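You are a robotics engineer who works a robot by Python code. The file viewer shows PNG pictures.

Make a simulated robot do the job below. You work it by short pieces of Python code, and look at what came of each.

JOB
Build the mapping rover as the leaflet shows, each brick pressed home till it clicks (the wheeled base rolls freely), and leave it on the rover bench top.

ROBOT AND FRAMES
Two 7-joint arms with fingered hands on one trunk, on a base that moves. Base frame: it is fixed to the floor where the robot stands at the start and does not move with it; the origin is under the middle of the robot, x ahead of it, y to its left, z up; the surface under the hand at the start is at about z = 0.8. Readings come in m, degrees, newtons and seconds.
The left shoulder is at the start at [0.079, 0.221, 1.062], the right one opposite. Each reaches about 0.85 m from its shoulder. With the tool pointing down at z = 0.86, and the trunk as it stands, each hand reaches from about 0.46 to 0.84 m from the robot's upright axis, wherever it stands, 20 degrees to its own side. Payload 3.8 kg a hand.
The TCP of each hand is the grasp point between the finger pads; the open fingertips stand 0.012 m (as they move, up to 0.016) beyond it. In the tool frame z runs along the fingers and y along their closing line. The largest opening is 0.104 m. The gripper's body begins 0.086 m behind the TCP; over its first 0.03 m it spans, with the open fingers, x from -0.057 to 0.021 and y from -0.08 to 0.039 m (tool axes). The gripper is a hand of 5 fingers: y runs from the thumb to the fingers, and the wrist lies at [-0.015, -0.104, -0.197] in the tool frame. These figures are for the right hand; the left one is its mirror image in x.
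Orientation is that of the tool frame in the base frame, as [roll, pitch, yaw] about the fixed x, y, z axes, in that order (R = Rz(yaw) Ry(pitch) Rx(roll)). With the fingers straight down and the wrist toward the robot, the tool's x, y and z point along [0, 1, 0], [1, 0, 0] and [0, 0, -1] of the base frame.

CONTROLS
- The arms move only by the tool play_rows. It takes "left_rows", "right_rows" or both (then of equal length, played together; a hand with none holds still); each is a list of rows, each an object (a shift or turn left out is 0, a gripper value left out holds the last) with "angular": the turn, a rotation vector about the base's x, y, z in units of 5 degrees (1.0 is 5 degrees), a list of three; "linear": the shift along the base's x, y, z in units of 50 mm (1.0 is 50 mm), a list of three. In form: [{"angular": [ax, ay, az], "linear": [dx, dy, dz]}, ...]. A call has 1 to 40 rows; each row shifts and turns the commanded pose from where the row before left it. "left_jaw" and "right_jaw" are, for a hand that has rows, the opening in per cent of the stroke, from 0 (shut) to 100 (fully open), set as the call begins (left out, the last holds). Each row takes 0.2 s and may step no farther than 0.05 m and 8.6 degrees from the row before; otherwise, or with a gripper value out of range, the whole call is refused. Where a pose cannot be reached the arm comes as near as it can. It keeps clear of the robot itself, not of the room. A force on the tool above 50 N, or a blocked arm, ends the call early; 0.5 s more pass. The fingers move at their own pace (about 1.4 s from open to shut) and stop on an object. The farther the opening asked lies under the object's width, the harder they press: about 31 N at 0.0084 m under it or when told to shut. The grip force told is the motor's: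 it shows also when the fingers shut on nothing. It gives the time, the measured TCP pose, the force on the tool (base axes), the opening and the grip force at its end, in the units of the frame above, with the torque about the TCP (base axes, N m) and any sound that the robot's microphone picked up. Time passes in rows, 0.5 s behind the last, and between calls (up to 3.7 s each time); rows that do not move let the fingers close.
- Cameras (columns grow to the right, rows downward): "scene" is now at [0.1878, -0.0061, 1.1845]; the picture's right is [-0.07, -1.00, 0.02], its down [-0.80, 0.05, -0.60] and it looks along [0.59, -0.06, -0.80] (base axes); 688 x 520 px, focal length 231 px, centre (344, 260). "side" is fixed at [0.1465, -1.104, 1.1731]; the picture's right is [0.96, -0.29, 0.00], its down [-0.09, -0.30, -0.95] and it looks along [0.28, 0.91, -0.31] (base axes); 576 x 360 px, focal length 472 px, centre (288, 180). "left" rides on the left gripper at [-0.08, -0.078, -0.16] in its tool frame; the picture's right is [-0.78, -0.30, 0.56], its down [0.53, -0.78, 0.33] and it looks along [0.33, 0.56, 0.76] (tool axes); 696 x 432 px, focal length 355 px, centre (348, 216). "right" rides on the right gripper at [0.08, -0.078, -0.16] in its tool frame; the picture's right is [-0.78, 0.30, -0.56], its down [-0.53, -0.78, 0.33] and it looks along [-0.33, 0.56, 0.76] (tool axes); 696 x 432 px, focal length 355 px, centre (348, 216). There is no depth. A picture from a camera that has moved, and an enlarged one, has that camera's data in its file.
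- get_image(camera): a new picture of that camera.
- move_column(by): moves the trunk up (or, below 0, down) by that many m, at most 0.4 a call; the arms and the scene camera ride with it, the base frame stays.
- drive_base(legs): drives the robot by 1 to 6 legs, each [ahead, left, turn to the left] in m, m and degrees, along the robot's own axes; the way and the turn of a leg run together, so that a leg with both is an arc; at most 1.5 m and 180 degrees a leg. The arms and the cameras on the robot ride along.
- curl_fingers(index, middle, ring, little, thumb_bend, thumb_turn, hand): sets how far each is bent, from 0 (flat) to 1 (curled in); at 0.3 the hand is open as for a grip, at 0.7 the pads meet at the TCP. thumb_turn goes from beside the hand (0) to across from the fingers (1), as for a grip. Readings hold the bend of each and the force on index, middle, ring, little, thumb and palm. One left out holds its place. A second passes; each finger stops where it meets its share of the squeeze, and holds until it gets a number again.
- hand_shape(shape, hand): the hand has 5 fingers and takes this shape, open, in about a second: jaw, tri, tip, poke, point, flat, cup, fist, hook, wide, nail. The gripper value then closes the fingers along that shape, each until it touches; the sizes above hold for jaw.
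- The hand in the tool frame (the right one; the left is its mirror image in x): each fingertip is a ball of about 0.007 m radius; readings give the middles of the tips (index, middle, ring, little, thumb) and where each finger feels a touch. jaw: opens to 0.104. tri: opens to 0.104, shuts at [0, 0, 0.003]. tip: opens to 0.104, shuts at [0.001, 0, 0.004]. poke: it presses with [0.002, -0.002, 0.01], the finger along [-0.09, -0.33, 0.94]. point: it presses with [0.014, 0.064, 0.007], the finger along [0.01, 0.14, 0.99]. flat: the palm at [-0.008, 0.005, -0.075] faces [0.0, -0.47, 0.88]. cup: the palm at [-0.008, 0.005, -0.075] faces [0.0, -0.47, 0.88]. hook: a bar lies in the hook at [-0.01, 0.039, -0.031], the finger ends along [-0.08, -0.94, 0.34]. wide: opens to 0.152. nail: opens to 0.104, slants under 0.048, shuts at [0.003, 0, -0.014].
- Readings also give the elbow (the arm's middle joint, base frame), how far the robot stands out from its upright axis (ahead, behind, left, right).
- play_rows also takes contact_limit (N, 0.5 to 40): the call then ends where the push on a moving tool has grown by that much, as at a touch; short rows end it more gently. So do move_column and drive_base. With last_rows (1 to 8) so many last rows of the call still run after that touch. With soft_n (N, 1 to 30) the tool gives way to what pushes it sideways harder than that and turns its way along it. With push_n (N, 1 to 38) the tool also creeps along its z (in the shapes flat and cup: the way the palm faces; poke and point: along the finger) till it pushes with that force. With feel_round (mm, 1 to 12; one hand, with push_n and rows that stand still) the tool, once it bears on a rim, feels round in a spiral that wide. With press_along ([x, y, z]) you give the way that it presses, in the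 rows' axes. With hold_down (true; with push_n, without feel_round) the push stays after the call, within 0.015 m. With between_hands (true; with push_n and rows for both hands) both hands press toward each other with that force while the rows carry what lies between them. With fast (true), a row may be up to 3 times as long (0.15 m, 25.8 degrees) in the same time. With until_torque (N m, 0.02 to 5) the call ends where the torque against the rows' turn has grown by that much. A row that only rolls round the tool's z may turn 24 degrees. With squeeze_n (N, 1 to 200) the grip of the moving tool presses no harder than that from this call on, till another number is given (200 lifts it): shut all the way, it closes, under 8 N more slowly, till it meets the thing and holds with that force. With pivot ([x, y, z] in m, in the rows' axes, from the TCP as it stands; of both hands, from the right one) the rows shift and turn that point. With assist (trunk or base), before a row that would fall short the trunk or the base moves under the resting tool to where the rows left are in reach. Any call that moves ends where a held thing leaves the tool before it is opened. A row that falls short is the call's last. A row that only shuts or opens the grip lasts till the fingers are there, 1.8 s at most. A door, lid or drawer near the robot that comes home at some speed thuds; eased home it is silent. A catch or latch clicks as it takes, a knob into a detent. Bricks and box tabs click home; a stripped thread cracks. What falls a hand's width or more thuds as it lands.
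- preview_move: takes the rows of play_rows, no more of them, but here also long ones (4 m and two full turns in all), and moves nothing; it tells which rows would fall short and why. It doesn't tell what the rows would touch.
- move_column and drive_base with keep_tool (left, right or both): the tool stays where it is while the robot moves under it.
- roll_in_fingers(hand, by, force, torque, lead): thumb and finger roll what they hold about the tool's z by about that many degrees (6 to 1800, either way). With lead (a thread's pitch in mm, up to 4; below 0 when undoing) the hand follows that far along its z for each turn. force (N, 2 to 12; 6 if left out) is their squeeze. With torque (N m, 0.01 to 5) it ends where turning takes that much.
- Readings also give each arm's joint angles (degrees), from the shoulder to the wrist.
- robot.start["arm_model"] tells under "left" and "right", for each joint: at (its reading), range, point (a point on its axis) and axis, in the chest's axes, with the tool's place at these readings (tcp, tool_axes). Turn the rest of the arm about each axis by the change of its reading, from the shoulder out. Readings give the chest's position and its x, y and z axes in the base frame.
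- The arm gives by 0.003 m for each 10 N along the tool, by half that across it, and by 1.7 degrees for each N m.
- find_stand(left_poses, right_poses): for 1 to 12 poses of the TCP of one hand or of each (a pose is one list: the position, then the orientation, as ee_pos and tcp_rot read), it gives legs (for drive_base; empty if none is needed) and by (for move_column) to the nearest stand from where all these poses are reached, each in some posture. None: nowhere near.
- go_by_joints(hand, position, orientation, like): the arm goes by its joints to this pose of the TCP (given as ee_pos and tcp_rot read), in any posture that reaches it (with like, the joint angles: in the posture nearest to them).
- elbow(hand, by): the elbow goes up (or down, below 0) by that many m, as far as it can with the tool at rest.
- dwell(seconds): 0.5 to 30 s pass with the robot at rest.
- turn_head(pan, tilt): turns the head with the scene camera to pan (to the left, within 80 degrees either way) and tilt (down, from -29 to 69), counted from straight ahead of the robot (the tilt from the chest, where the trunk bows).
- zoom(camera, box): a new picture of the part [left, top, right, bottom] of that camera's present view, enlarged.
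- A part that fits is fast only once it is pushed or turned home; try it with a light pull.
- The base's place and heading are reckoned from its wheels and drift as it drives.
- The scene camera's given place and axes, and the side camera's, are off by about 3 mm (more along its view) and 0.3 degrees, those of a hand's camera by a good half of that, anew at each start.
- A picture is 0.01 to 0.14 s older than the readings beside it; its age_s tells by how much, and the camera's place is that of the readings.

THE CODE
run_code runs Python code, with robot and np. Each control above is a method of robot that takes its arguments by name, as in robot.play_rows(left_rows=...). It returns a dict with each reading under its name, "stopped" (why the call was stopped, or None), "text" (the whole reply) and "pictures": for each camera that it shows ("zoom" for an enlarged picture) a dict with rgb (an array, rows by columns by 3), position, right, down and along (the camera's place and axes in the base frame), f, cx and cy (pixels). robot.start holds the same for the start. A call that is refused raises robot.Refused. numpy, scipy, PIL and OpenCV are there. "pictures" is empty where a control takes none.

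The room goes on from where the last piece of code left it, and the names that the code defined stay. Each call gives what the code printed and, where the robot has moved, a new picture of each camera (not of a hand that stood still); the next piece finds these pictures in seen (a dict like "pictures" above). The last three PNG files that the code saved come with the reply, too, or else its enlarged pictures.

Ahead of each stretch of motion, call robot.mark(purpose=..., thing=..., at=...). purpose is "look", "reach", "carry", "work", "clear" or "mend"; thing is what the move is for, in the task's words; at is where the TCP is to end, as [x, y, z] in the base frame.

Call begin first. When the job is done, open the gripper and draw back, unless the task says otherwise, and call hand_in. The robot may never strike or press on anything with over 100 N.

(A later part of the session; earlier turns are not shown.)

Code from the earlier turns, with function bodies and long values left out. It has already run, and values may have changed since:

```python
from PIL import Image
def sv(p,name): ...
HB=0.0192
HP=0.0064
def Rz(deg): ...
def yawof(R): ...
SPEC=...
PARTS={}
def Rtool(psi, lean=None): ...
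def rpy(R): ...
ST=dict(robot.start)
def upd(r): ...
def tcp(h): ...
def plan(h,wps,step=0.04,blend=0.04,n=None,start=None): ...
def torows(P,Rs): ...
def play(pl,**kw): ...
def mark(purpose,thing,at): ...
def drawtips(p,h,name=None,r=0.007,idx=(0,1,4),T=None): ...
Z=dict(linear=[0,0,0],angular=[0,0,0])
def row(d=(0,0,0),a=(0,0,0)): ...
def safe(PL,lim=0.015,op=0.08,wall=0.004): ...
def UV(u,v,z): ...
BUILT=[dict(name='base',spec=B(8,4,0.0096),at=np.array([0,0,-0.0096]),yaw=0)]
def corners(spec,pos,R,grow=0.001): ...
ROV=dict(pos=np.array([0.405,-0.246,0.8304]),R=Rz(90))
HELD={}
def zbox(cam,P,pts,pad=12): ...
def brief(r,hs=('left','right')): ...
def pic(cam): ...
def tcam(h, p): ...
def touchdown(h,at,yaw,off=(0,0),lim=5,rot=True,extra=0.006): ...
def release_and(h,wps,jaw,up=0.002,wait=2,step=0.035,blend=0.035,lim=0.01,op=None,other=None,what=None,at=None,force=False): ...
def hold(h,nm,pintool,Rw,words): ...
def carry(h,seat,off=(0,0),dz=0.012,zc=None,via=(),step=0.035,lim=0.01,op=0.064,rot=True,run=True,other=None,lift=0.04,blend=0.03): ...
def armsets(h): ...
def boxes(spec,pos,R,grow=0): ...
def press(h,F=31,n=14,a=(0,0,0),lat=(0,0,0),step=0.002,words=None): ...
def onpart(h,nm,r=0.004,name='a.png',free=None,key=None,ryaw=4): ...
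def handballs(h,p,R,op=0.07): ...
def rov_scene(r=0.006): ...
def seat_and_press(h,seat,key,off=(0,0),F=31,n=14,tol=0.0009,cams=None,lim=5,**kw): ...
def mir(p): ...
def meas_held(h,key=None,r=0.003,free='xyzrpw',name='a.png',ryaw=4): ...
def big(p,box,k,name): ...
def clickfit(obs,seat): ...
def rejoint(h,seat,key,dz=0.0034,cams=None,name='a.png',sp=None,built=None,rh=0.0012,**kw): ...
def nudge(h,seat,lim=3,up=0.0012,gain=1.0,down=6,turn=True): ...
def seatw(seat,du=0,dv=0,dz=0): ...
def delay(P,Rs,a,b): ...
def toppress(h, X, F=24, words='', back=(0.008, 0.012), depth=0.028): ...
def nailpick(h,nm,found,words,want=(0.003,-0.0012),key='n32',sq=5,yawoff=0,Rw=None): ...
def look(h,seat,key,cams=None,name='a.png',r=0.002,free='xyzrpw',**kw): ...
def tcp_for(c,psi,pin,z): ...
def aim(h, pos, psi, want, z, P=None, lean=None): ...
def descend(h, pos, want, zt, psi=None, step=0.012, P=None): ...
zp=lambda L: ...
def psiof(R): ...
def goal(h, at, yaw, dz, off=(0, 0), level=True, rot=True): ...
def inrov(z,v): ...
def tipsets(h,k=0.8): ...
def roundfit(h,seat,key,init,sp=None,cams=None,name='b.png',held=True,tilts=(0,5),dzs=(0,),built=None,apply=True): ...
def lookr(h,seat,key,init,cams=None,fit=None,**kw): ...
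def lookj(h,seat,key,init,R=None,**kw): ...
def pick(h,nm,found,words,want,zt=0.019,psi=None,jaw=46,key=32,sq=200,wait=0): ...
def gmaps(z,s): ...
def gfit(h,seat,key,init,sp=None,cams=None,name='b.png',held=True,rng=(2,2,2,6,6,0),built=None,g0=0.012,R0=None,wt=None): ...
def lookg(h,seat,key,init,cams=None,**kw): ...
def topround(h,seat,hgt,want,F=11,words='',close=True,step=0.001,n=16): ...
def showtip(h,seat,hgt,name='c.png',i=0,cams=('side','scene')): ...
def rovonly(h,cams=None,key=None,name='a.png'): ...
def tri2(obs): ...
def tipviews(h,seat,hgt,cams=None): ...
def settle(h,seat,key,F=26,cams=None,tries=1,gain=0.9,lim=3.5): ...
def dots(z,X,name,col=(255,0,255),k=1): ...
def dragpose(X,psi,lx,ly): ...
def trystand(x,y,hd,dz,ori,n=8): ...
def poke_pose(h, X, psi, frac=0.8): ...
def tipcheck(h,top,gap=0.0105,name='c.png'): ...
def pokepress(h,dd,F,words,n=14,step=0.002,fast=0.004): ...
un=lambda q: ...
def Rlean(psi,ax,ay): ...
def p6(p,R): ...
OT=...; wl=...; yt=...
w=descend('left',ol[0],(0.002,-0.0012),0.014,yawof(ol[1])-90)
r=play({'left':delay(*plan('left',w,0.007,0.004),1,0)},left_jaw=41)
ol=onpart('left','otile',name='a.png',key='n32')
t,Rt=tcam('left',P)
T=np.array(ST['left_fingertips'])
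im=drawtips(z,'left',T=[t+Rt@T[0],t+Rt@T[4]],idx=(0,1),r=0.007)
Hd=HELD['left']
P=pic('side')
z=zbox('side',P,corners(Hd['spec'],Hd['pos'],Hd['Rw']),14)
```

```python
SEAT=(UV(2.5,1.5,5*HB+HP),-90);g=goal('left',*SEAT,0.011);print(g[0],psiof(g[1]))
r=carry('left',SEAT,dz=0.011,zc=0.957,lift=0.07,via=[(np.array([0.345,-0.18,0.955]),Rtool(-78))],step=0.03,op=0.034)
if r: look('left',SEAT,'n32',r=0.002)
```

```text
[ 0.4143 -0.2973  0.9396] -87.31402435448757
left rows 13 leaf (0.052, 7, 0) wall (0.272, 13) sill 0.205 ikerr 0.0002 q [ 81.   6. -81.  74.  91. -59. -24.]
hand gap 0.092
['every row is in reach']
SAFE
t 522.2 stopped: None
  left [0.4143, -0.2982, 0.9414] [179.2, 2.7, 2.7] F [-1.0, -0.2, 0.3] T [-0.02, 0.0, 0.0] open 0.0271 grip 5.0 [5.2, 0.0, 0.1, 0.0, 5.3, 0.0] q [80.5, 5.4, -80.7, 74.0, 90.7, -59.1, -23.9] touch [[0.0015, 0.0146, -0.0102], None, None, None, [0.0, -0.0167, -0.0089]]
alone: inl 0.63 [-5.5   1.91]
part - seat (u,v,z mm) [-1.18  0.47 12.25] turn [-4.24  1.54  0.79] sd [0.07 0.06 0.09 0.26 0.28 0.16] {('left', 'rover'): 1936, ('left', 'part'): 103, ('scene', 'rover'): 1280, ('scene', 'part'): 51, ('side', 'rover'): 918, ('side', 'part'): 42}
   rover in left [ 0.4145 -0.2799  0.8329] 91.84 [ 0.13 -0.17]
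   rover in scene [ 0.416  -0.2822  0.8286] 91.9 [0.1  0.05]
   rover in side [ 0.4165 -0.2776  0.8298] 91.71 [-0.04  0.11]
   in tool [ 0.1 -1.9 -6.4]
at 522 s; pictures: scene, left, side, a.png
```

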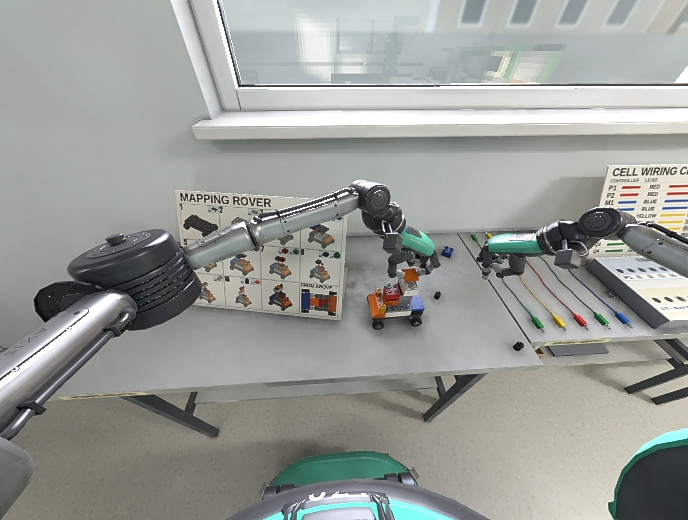

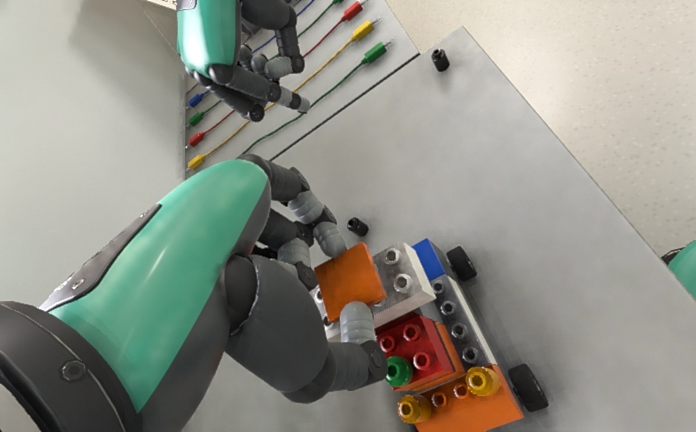

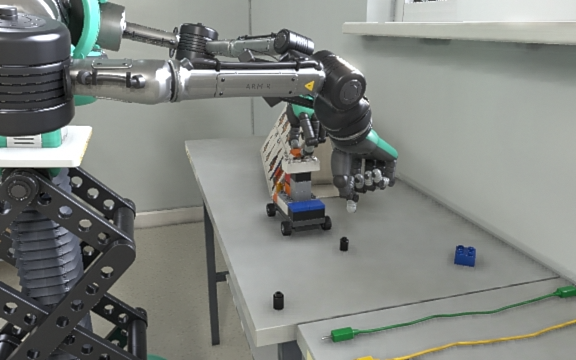

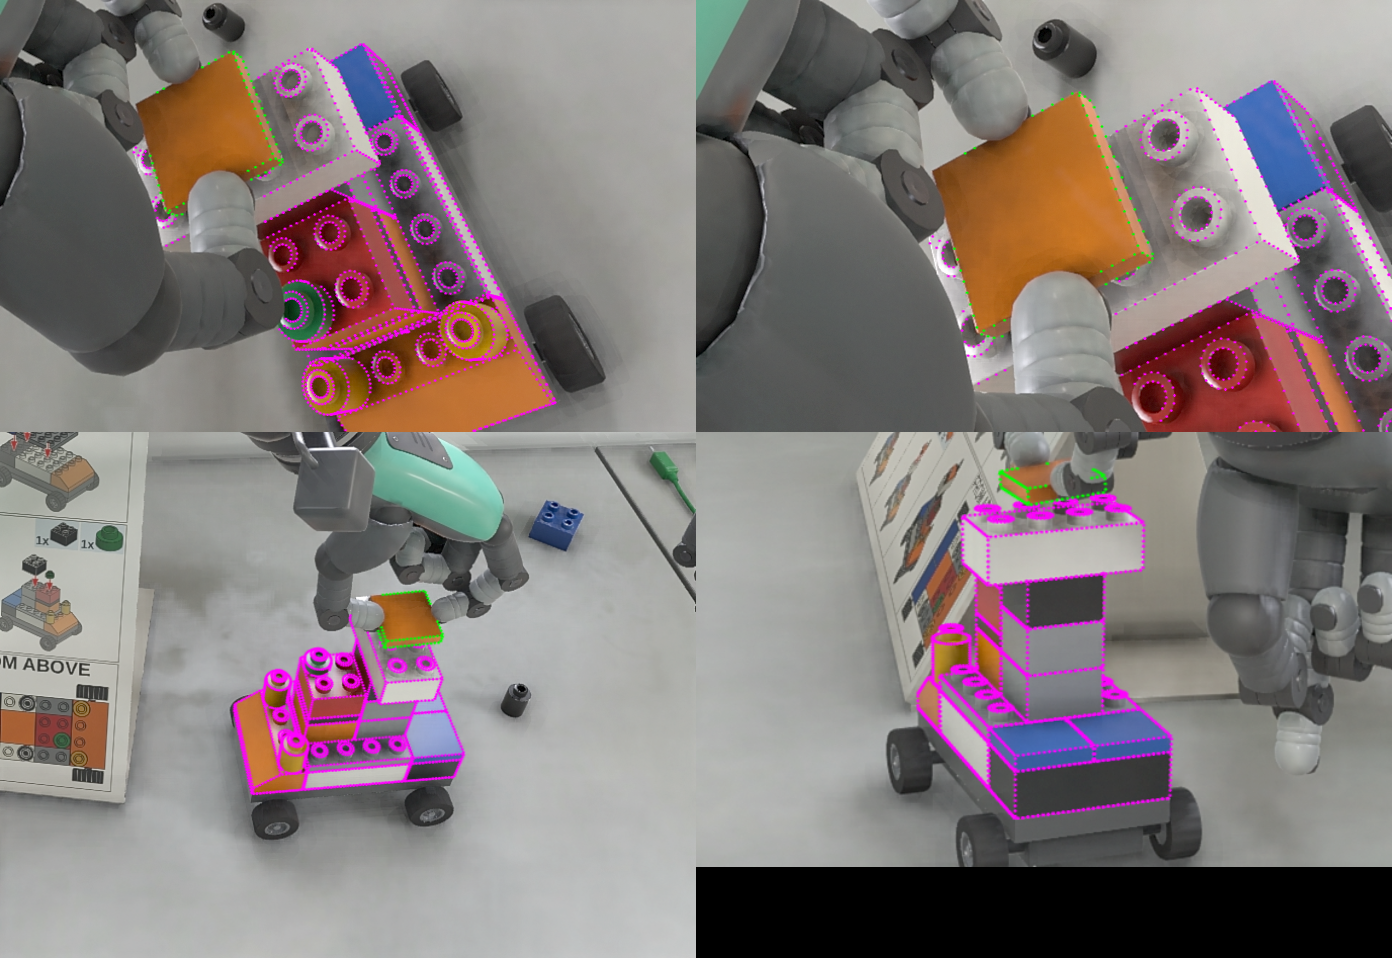

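```python
ROV['R']=Rz(yawof(ROV['R']))
r=touchdown('left',*SEAT,off=(-0.0004,0.0003),lim=2.5,rot=False,extra=0.004)
d,tr=rejoint('left',SEAT,'n32',dz=0.0036,rh=0.0015)
```

```text
t 524.3 stopped: stopped in row 8 (left hand): the force on the tool changed by as much as was asked; the commanded pose now lies on the row's line, as far along as the tool got
  left [0.4149, -0.2966, 0.9317] [179.2, 2.6, 2.3] F [-0.7, -0.6, 0.4] T [0.01, -0.02, 0.0] open 0.0278 grip 5.1 [5.5, 0.0, 0.0, 0.0, 5.6, 0.1] q [79.5, 5.4, -80.8, 73.6, 90.4, -58.7, -25.2] touch [[0.0011, 0.0153, -0.0105], None, None, None, [-0.0004, -0.0167, -0.0098]]
part - seat (u,v,z mm) [-0.1   0.02  3.32] turn [ 0.2   0.85 -0.46] sd [0.08 0.06 0.11 0.26 0.28 0.16] {('left', 'rover'): 1939, ('left', 'part'): 100, ('scene', 'rover'): 1310, ('scene', 'part'): 46, ('side', 'rover'): 885, ('side', 'part'): 42}
   rover in left [ 0.415  -0.2802  0.8339] 91.9 [ 0.11 -0.15]
   rover in scene [ 0.416  -0.2823  0.8287] 91.91 [0.09 0.08]
   rover in side [ 0.4164 -0.278   0.8299] 91.74 [-0.05  0.07]
   in tool [ 0.3 -1.7 -7. ]
at 524 s; pictures: scene, left, side, a.png
```

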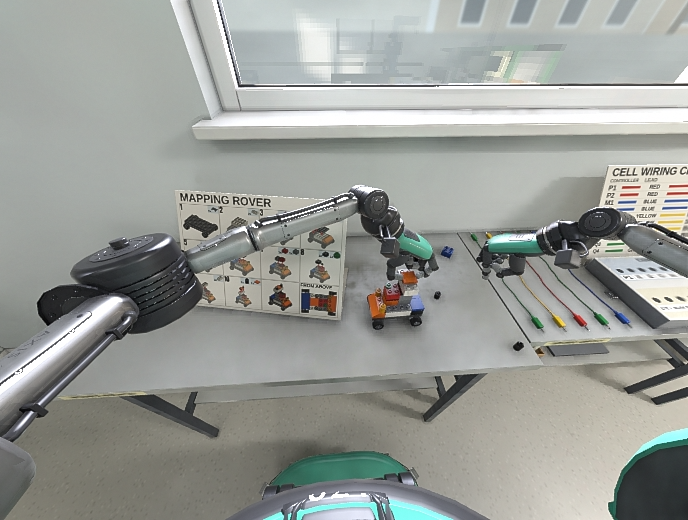

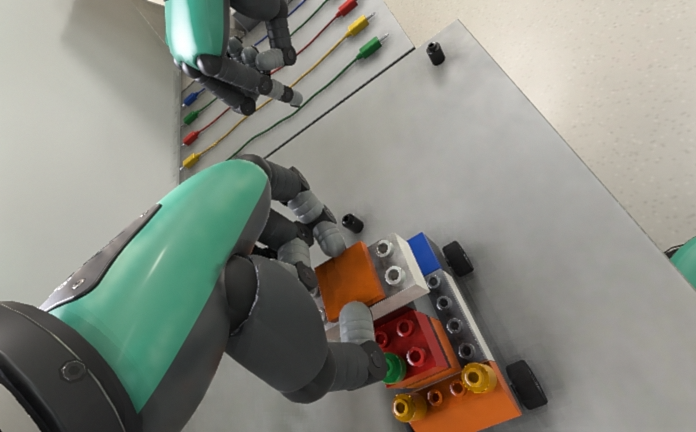

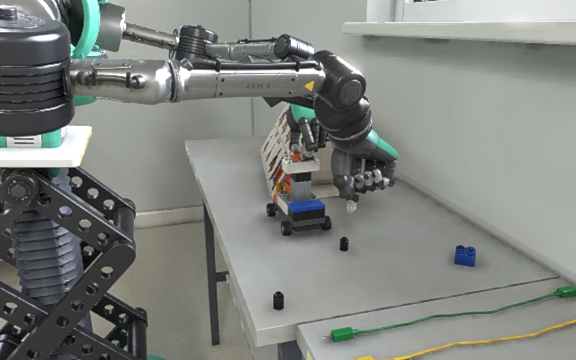

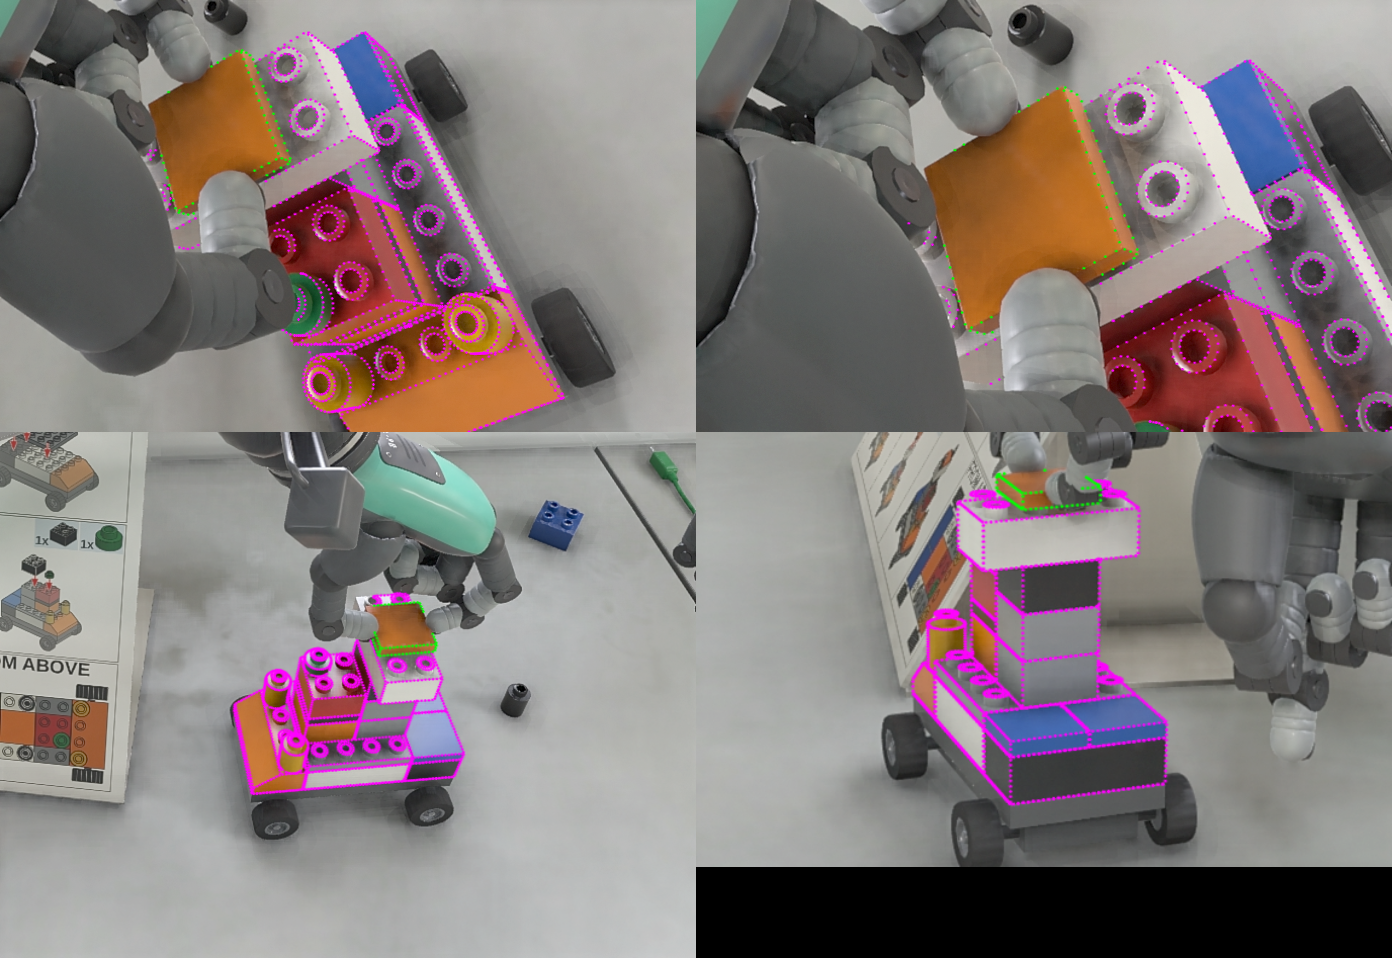

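```python
t,Rt=tcp('left');top=SEAT[0]+[0,0,0.0033+HP];Xw=seatw(SEAT,dz=0.0033+HP)+[0,0,0.001]
g=poke_pose('right',Xw+[0,0,0.0068+0.006],25);print(g[0])
LPARK=(np.array([0.37,0.13,0.97]),Rtool(-40))
Pl=plan('left',[(t+[0,0,0.03],None),(np.array([0.375,-0.14,0.975]),Rtool(-75)),LPARK],0.04,0.03)
Pr=plan('right',[(np.r_[g[0][:2]+[0.004,-0.07],0.975],g[1]),(np.r_[g[0][:2],0.975],g[1]),g],0.035,0.02);print(len(Pl[0]),len(Pr[0]))
Pl=delay(*Pl,2,0);Pr=delay(*Pr,len(Pl[0])-len(Pr[0])+1,0);Pl=delay(*Pl,0,1);PL=dict(left=Pl,right=Pr)
if safe(PL,lim=0.02,op=0.043):
    mark('reach','orange tile',g[0]);HELD.pop('left')
    r=upd(robot.play_rows(left_rows=[row([0,0,0.0005])]+torows(*Pl),right_rows=[Z]+torows(*Pr),left_jaw=41));brief(r);print(r['right_fingertips'][0])
    d,tr=rejoint('right',SEAT,None,dz=0.0033,sp=SPEC['t22'],rh=0.001);e=tipcheck('right',top)
```

```text
[ 0.415  -0.2986  0.9592]
16 10
left rows 18 leaf (0.072, 7, 8) wall (0.271, 13) sill 0.203 ikerr 0.0002 q [ 76.  88. -76. 128.  87. -49.  -1.]
right rows 18 leaf (0.121, 0, 18) wall (0.266, 9) sill 0.244 ikerr 0.0001 q [ 16.  68. -20. 132.  49. -49.  29.]
hand gap 0.091
['every row is in reach']
SAFE
t 529.4 stopped: None
  left [0.3678, 0.1312, 0.9687] [-179.8, 0.1, 50.2] F [0.5, 0.5, -0.7] T [-0.01, 0.0, -0.02] open 0.0426 grip 0.0 [0.0, 0.1, 0.0, 0.0, 0.0, 0.1] q [74.1, 88.8, -73.9, 128.1, 87.4, -49.6, -1.2] touch None
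  right [0.4146, -0.2981, 0.9583] [164.6, -4.3, 115.4] F [0.0, -0.3, -0.7] T [0.01, 0.0, 0.0] open 0.0 grip 0.1 [0.0, 0.0, 0.0, 0.0, 0.0, 0.1] q [15.0, 67.5, -19.0, 132.4, 49.0, -49.2, 29.2] touch None
[0.0033, 0.0007, 0.0033]
part - seat (u,v,z mm) [-0.24 -0.21  3.4 ] turn [-0.4   1.17 -0.56] sd [0.05 0.08 0.07 0.22 0.22 0.17] {('right', 'rover'): 1732, ('right', 'part'): 109, ('scene', 'rover'): 1291, ('scene', 'part'): 69, ('side', 'rover'): 817, ('side', 'part'): 57}
   rover in right [ 0.4133 -0.278   0.8313] 91.98 [-0.    0.05]
   rover in scene [ 0.4159 -0.282   0.8288] 91.88 [0.05 0.09]
   rover in side [ 0.4164 -0.2777  0.8298] 91.71 [-0.06  0.1 ]
tip - top (u,v,z) [-2.1  0.1 12.2]
at 529 s; pictures: scene, right, left, side, a.png, c.png
```

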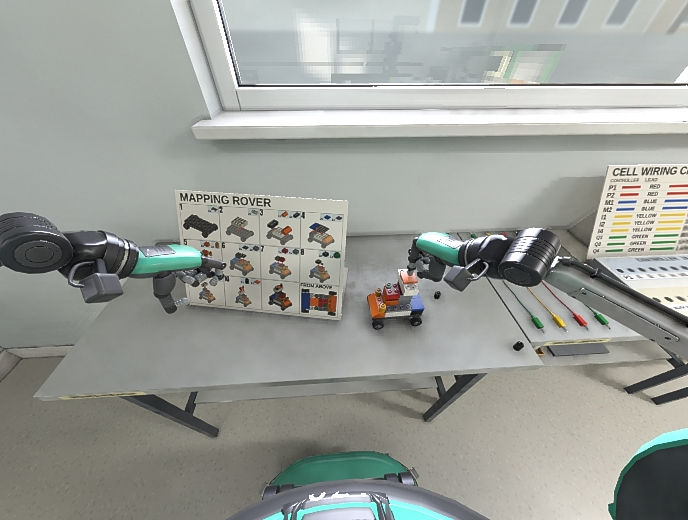

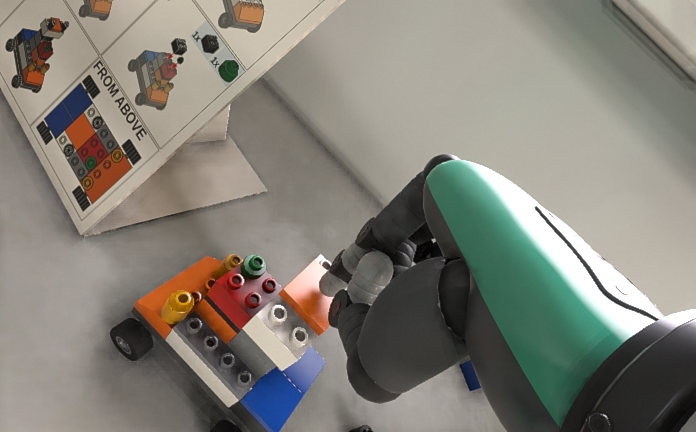

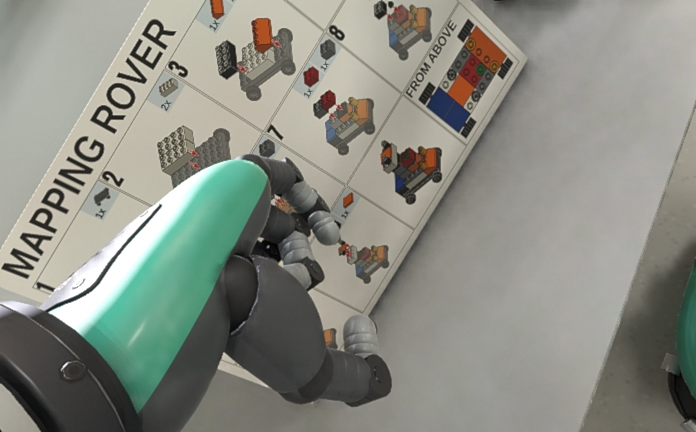

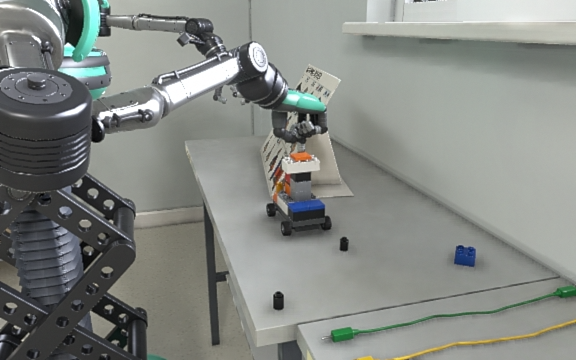

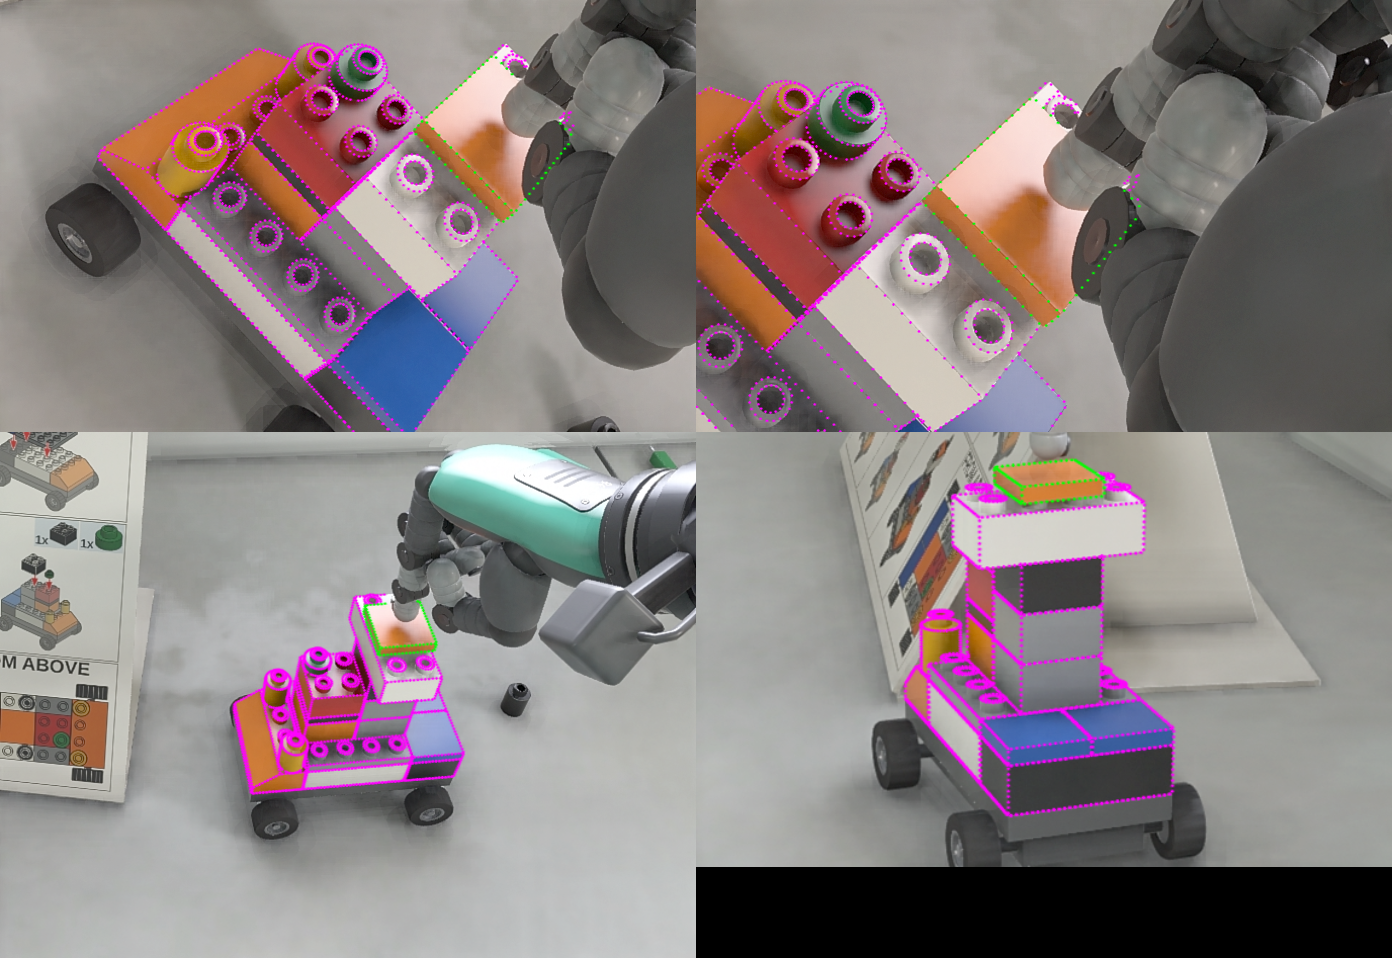

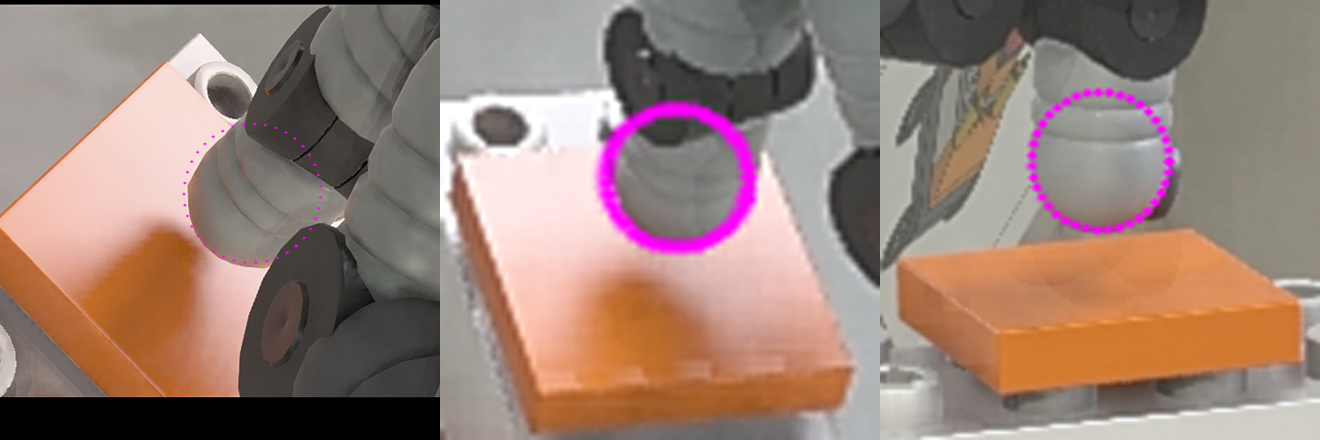

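```python
dd=Rz(yawof(ROV['R']))@np.array([0.0005,0,0])
r=pokepress('right',dd,24,'orange tile',n=16)
rov_scene();d,tr=rejoint('right',SEAT,None,dz=0.0003,sp=SPEC['t22'],rh=0.0005)
```

```text
t 532.6 stopped: stopped in row 13 (right hand): the force on the tool changed by as much as was asked; the commanded pose now lies on the row's line, as far along as the tool got
  right [0.4168, -0.2977, 0.9503] [163.8, -4.1, 115.7] F [0.0, 0.2, 3.5] T [0.01, 0.0, 0.01] open 0.0 grip 0.1 [3.7, 0.0, 0.0, 0.0, 0.0, 0.1] q [13.5, 66.9, -19.4, 131.9, 47.1, -47.3, 29.0] touch [[0.004, 0.003, 0.0106], None, None, None, None]
  + heard : click
[0.0017, 0.0016, 0.0029]
rover/scene [ 0.4149 -0.2815  0.83  ] yaw 91.96 tilt [0. 0.] inl 0.61 1756 sd [0.04 0.03 0.06]
part - seat (u,v,z mm) [-0.28 -0.11  0.18] turn [ 0.1   0.54 -0.72] sd [0.05 0.08 0.08 0.2  0.23 0.18] {('right', 'rover'): 1619, ('right', 'part'): 105, ('scene', 'rover'): 1318, ('scene', 'part'): 62, ('side', 'rover'): 885, ('side', 'part'): 52}
   rover in right [ 0.4139 -0.2792  0.8323] 91.89 [0.31 0.34]
   rover in scene [ 0.4155 -0.2818  0.8291] 91.9 [0.04 0.07]
   rover in side [ 0.4165 -0.2771  0.8297] 91.73 [-0.04  0.07]
at 533 s; pictures: scene, right, side, a.png
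```

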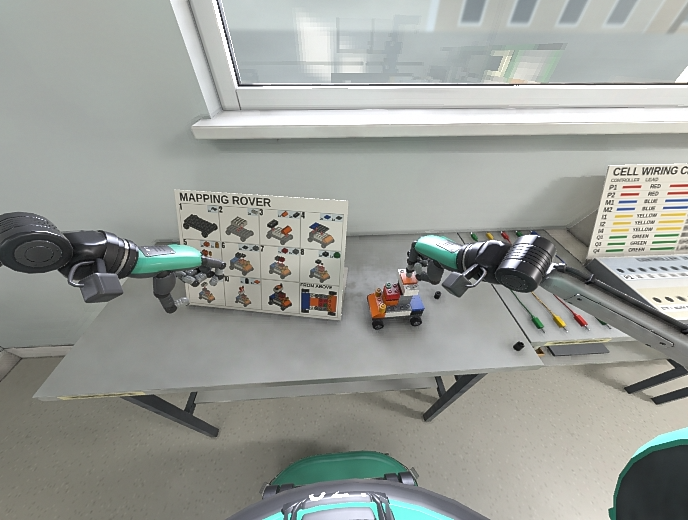

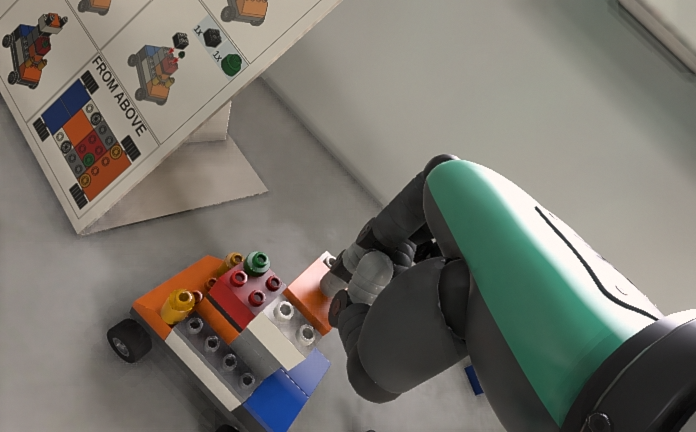

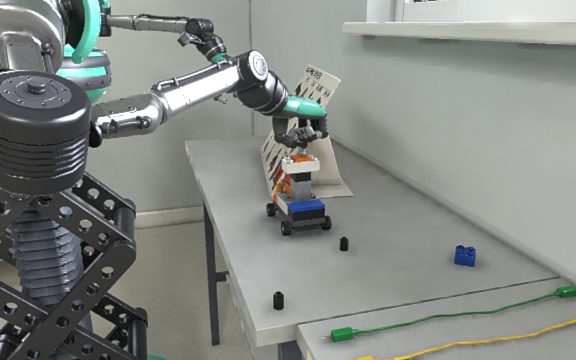

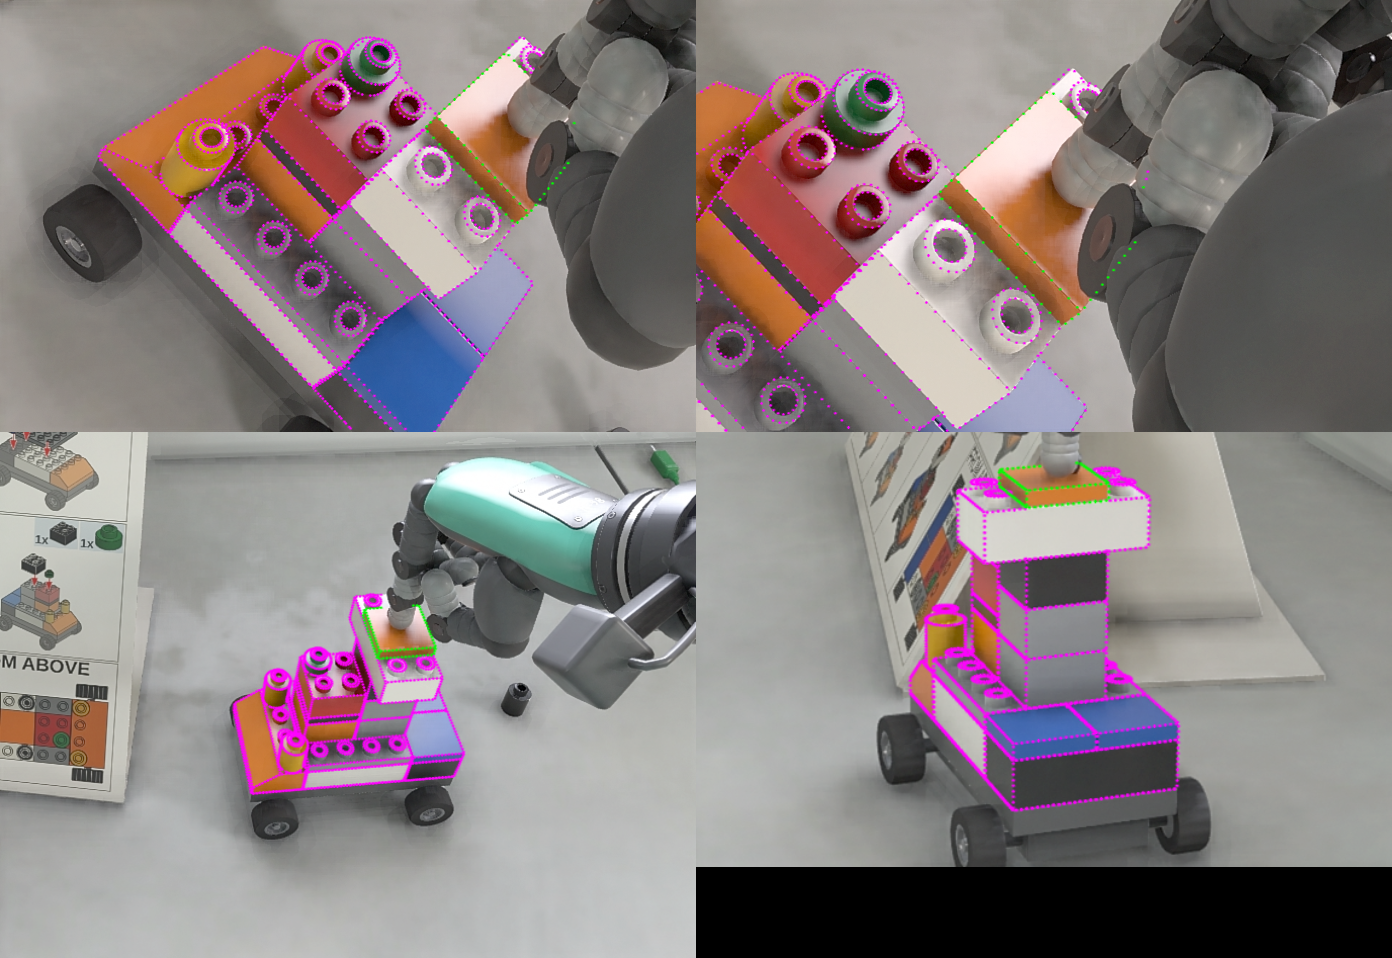

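```python
BUILT.append(dict(name='otile',spec=SPEC['t22'],at=SEAT[0].copy(),yaw=0))
t,Rt=tcp('right');g=tcp_for(PARTS['blackr1']['pos']+[0.001,-0.001,0],38,(-0.0005,0.001),0.86)
PL={'right':plan('right',[(t+[0,0,0.028],Rt),(np.r_[g[0][:2]+[-0.003,0.008],0.965],g[1]),g],0.035,0.03)};print(PL['right'][0].round(3))
if safe(PL,op=0.06):
    mark('reach','black round brick',g[0]);r=play(PL);brief(r,['right'])
    r=upd(robot.hand_shape(shape='tri',hand='right'));brief(r,['right'])
    z=rov_scene();sv(z,'b.png');o=onpart('right','blackr1')
```

```text
[[ 0.417 -0.298  0.95 ]
 [ 0.417 -0.298  0.962]
 [ 0.42  -0.31   0.977]
 [ 0.43  -0.341  0.973]
 [ 0.44  -0.373  0.969]
 [ 0.449 -0.4    0.961]
 [ 0.452 -0.411  0.935]
 [ 0.453 -0.413  0.901]
 [ 0.454 -0.415  0.871]
 [ 0.454 -0.416  0.86 ]]
right rows 9 leaf (0.113, 0, 0) wall (0.243, 9) sill 0.207 ikerr 0.0 q [ 25.  63. -27. 102.  75. -54. -18.]
hand gap 0.342
['every row is in reach']
SAFE
t 534.9 stopped: None
  right [0.4526, -0.4159, 0.8573] [-179.1, 0.3, 127.9] F [-0.1, -0.4, -0.2] T [-0.01, 0.01, -0.03] open 0.0 grip 0.1 [0.0, 0.1, 0.0, 0.0, 0.0, 0.0] q [24.9, 63.3, -27.5, 102.2, 74.6, -55.1, -17.7] touch None
t 535.8 stopped: None
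  right [0.4526, -0.416, 0.8576] [-179.1, 0.3, 127.9] F [-0.4, -0.3, -0.5] T [0.04, 0.03, 0.02] open 0.0932 grip 0.1 [0.0, 0.0, 0.0, 0.0, 0.0, 0.0] q [24.9, 63.4, -27.4, 102.3, 74.5, -55.1, -17.7] touch None
rover/scene [ 0.4151 -0.2813  0.83  ] yaw 91.95 tilt [0. 0.] inl 0.66 1856 sd [0.03 0.03 0.06]
right blackr1 [ 0.4553 -0.4162  0.8   ] yaw 0.0 in tool [-0.4  4.6 57.3] inl 0.61
at 537 s; pictures: scene, right, side, b.png, a.png
```

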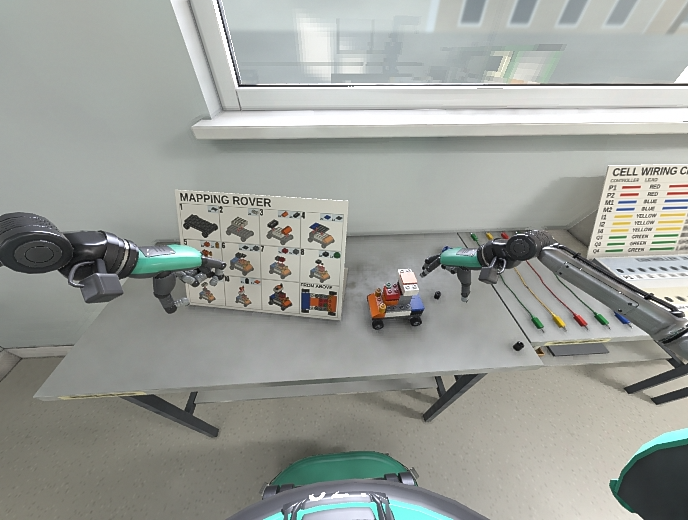

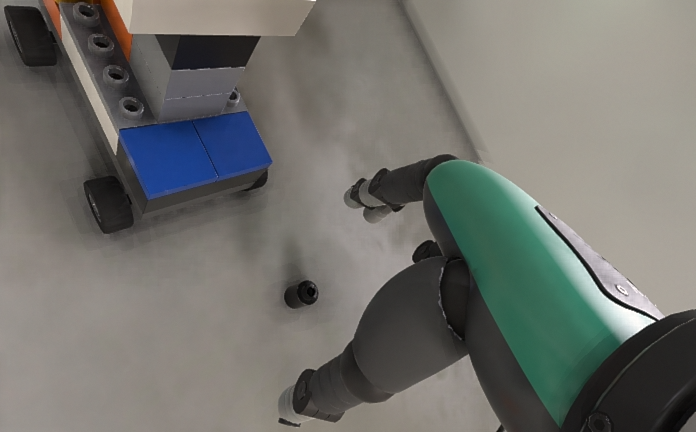

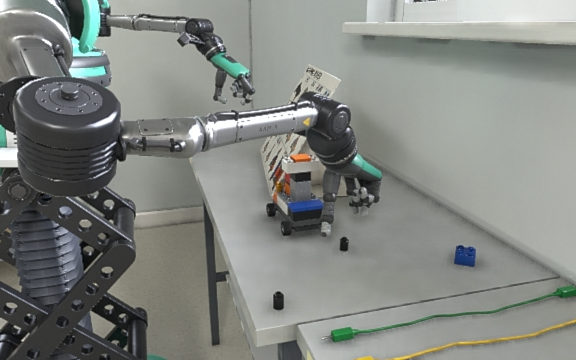

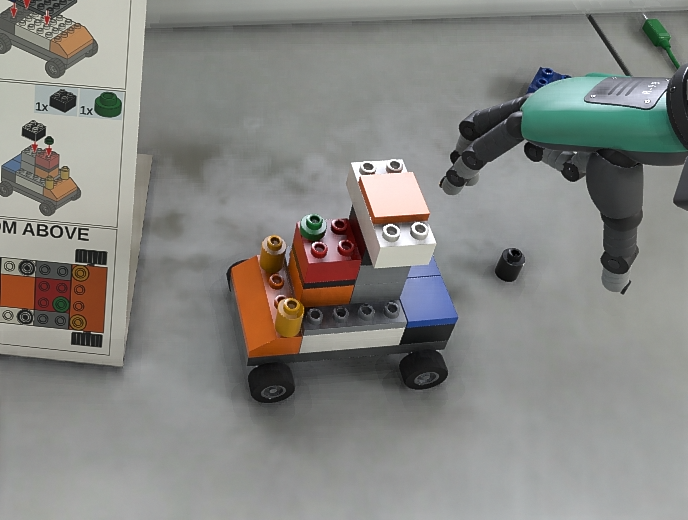

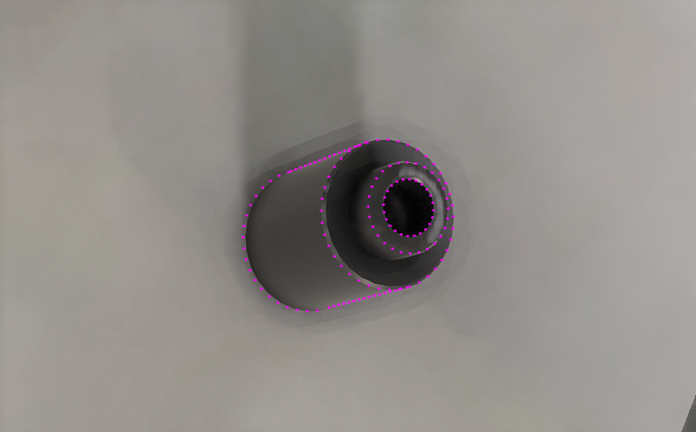

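```python
PARTS['blackr1']['pos']=o[0].copy()
w=descend('right',o[0],(-0.0005,0.001),0.0185,38);mark('reach','black round brick',w[-1][0])
r=play({'right':delay(*plan('right',w,0.008,0.004),1,0)},right_jaw=32,squeeze_n=7);brief(r,['right']);print(r['right_fingertips'])
o=onpart('right','blackr1',r=0.003)
```

```text
t 542.0 stopped: None
  right [0.4552, -0.417, 0.8194] [180.0, 0.1, 127.7] F [-0.1, 0.3, -0.5] T [0.02, 0.01, -0.03] open 0.0327 grip 0.1 [0.0, 0.1, 0.0, 0.0, 0.0, 0.0] q [22.9, 60.4, -28.9, 98.1, 73.5, -50.9, -21.2] touch None
[[0.008, 0.0238, 0.0041], [-0.0091, 0.0243, 0.0036], [-0.0246, -0.0076, -0.0551], [-0.0358, -0.0075, -0.0619], [0.0006, -0.0242, 0.0032]]
right blackr1 [ 0.4554 -0.4163  0.8   ] yaw 0.0 in tool [ 1.1  1.6 20. ] inl 0.61
at 542 s; pictures: scene, right, side, a.png
```

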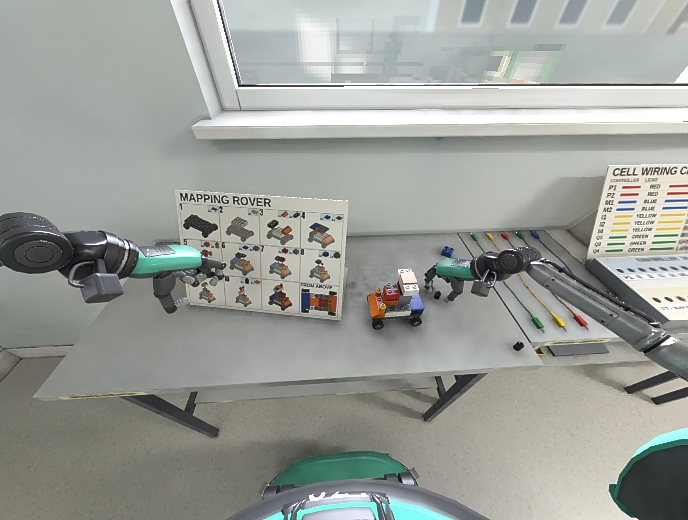

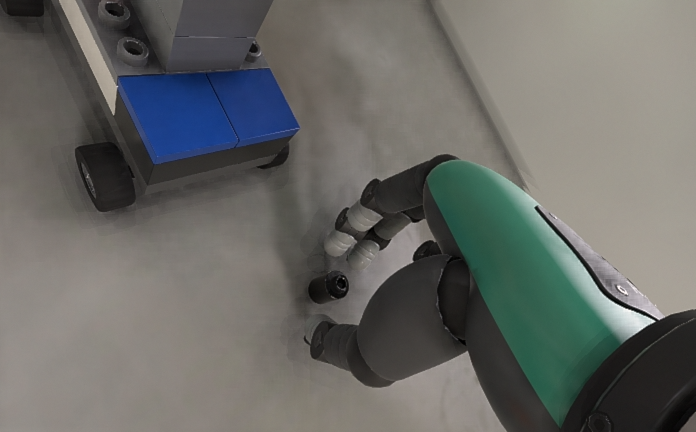

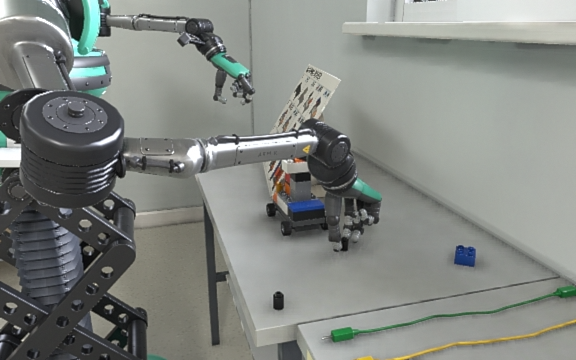

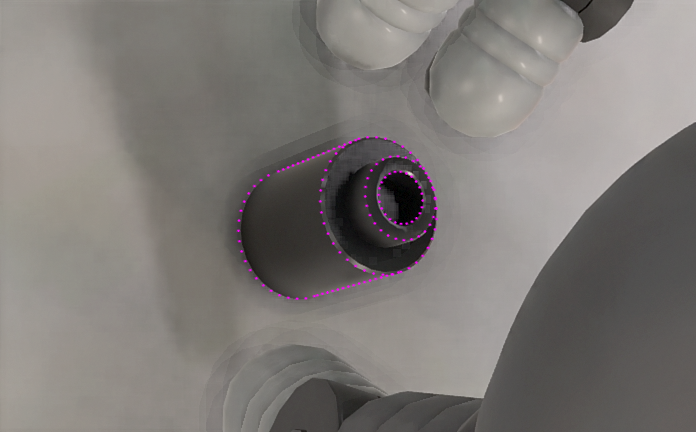

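```python
t,Rt=tcp('right');dd=Rt@np.array([0.0011,0.0004,0.0012])
r=upd(robot.play_rows(right_rows=[row(dd)]+[Z]*3,right_jaw=0,squeeze_n=7));brief(r,['right'])
r=upd(robot.play_rows(right_rows=[Z],right_jaw=0,squeeze_n=14));brief(r,['right']);print(r['right_fingertips'])
hold('right','blackr1',[-0.0003,0.001,0.0185],np.eye(3),'black round brick');meas_held('right','rR',r=0.002,free='xyrp')
Hd=HELD['right'];P=pic('side');z=zbox('side',P,corners(Hd['spec'],Hd['pos'],Hd['Rw']),14);sv(z,'c.png')
```

```text
t 543.3 stopped: None
  right [0.4541, -0.4148, 0.8184] [180.0, 0.1, 127.7] F [-0.6, 0.3, 0.7] T [-0.02, 0.0, -0.03] open 0.0071 grip 6.2 [0.8, 0.8, 0.1, 0.1, 1.7, 0.1] q [22.7, 60.4, -29.0, 98.5, 73.1, -50.8, -20.8] touch [[0.0037, 0.0041, 0.005], [-0.006, 0.0067, 0.0037], None, None, [-0.0008, -0.0093, 0.0033]]
  + right_mean force : [0.21, 0.17, 0.52]
t 544.1 stopped: None
  right [0.454, -0.4149, 0.8182] [180.0, 0.1, 127.7] F [-0.9, -0.9, 0.7] T [0.01, 0.01, 0.01] open 0.0071 grip 10.7 [3.6, 6.8, 0.0, 0.0, 9.9, 0.0] q [22.7, 60.4, -29.0, 98.5, 73.1, -50.8, -20.8] touch [[0.0054, 0.0054, 0.0041], [-0.0058, 0.0071, 0.0049], None, None, [-0.0007, -0.0071, 0.0031]]
  + right_mean force : [-0.31, 0.05, -0.08]
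[[0.0091, 0.0075, 0.0032], [-0.0084, 0.011, 0.0033], [-0.0249, -0.0071, -0.0628], [-0.0361, -0.0067, -0.0677], [0.0014, -0.0114, 0.0029]]
held [ 0.4561 -0.4156  0.7987] yaw -0.00 tilt [2.35 0.04] in tool [-2.4  2.2 20.8] inl 0.22 sd [0.08 0.09 0.25 0.22]
at 544 s; pictures: scene, right, side, a.png, c.png
```

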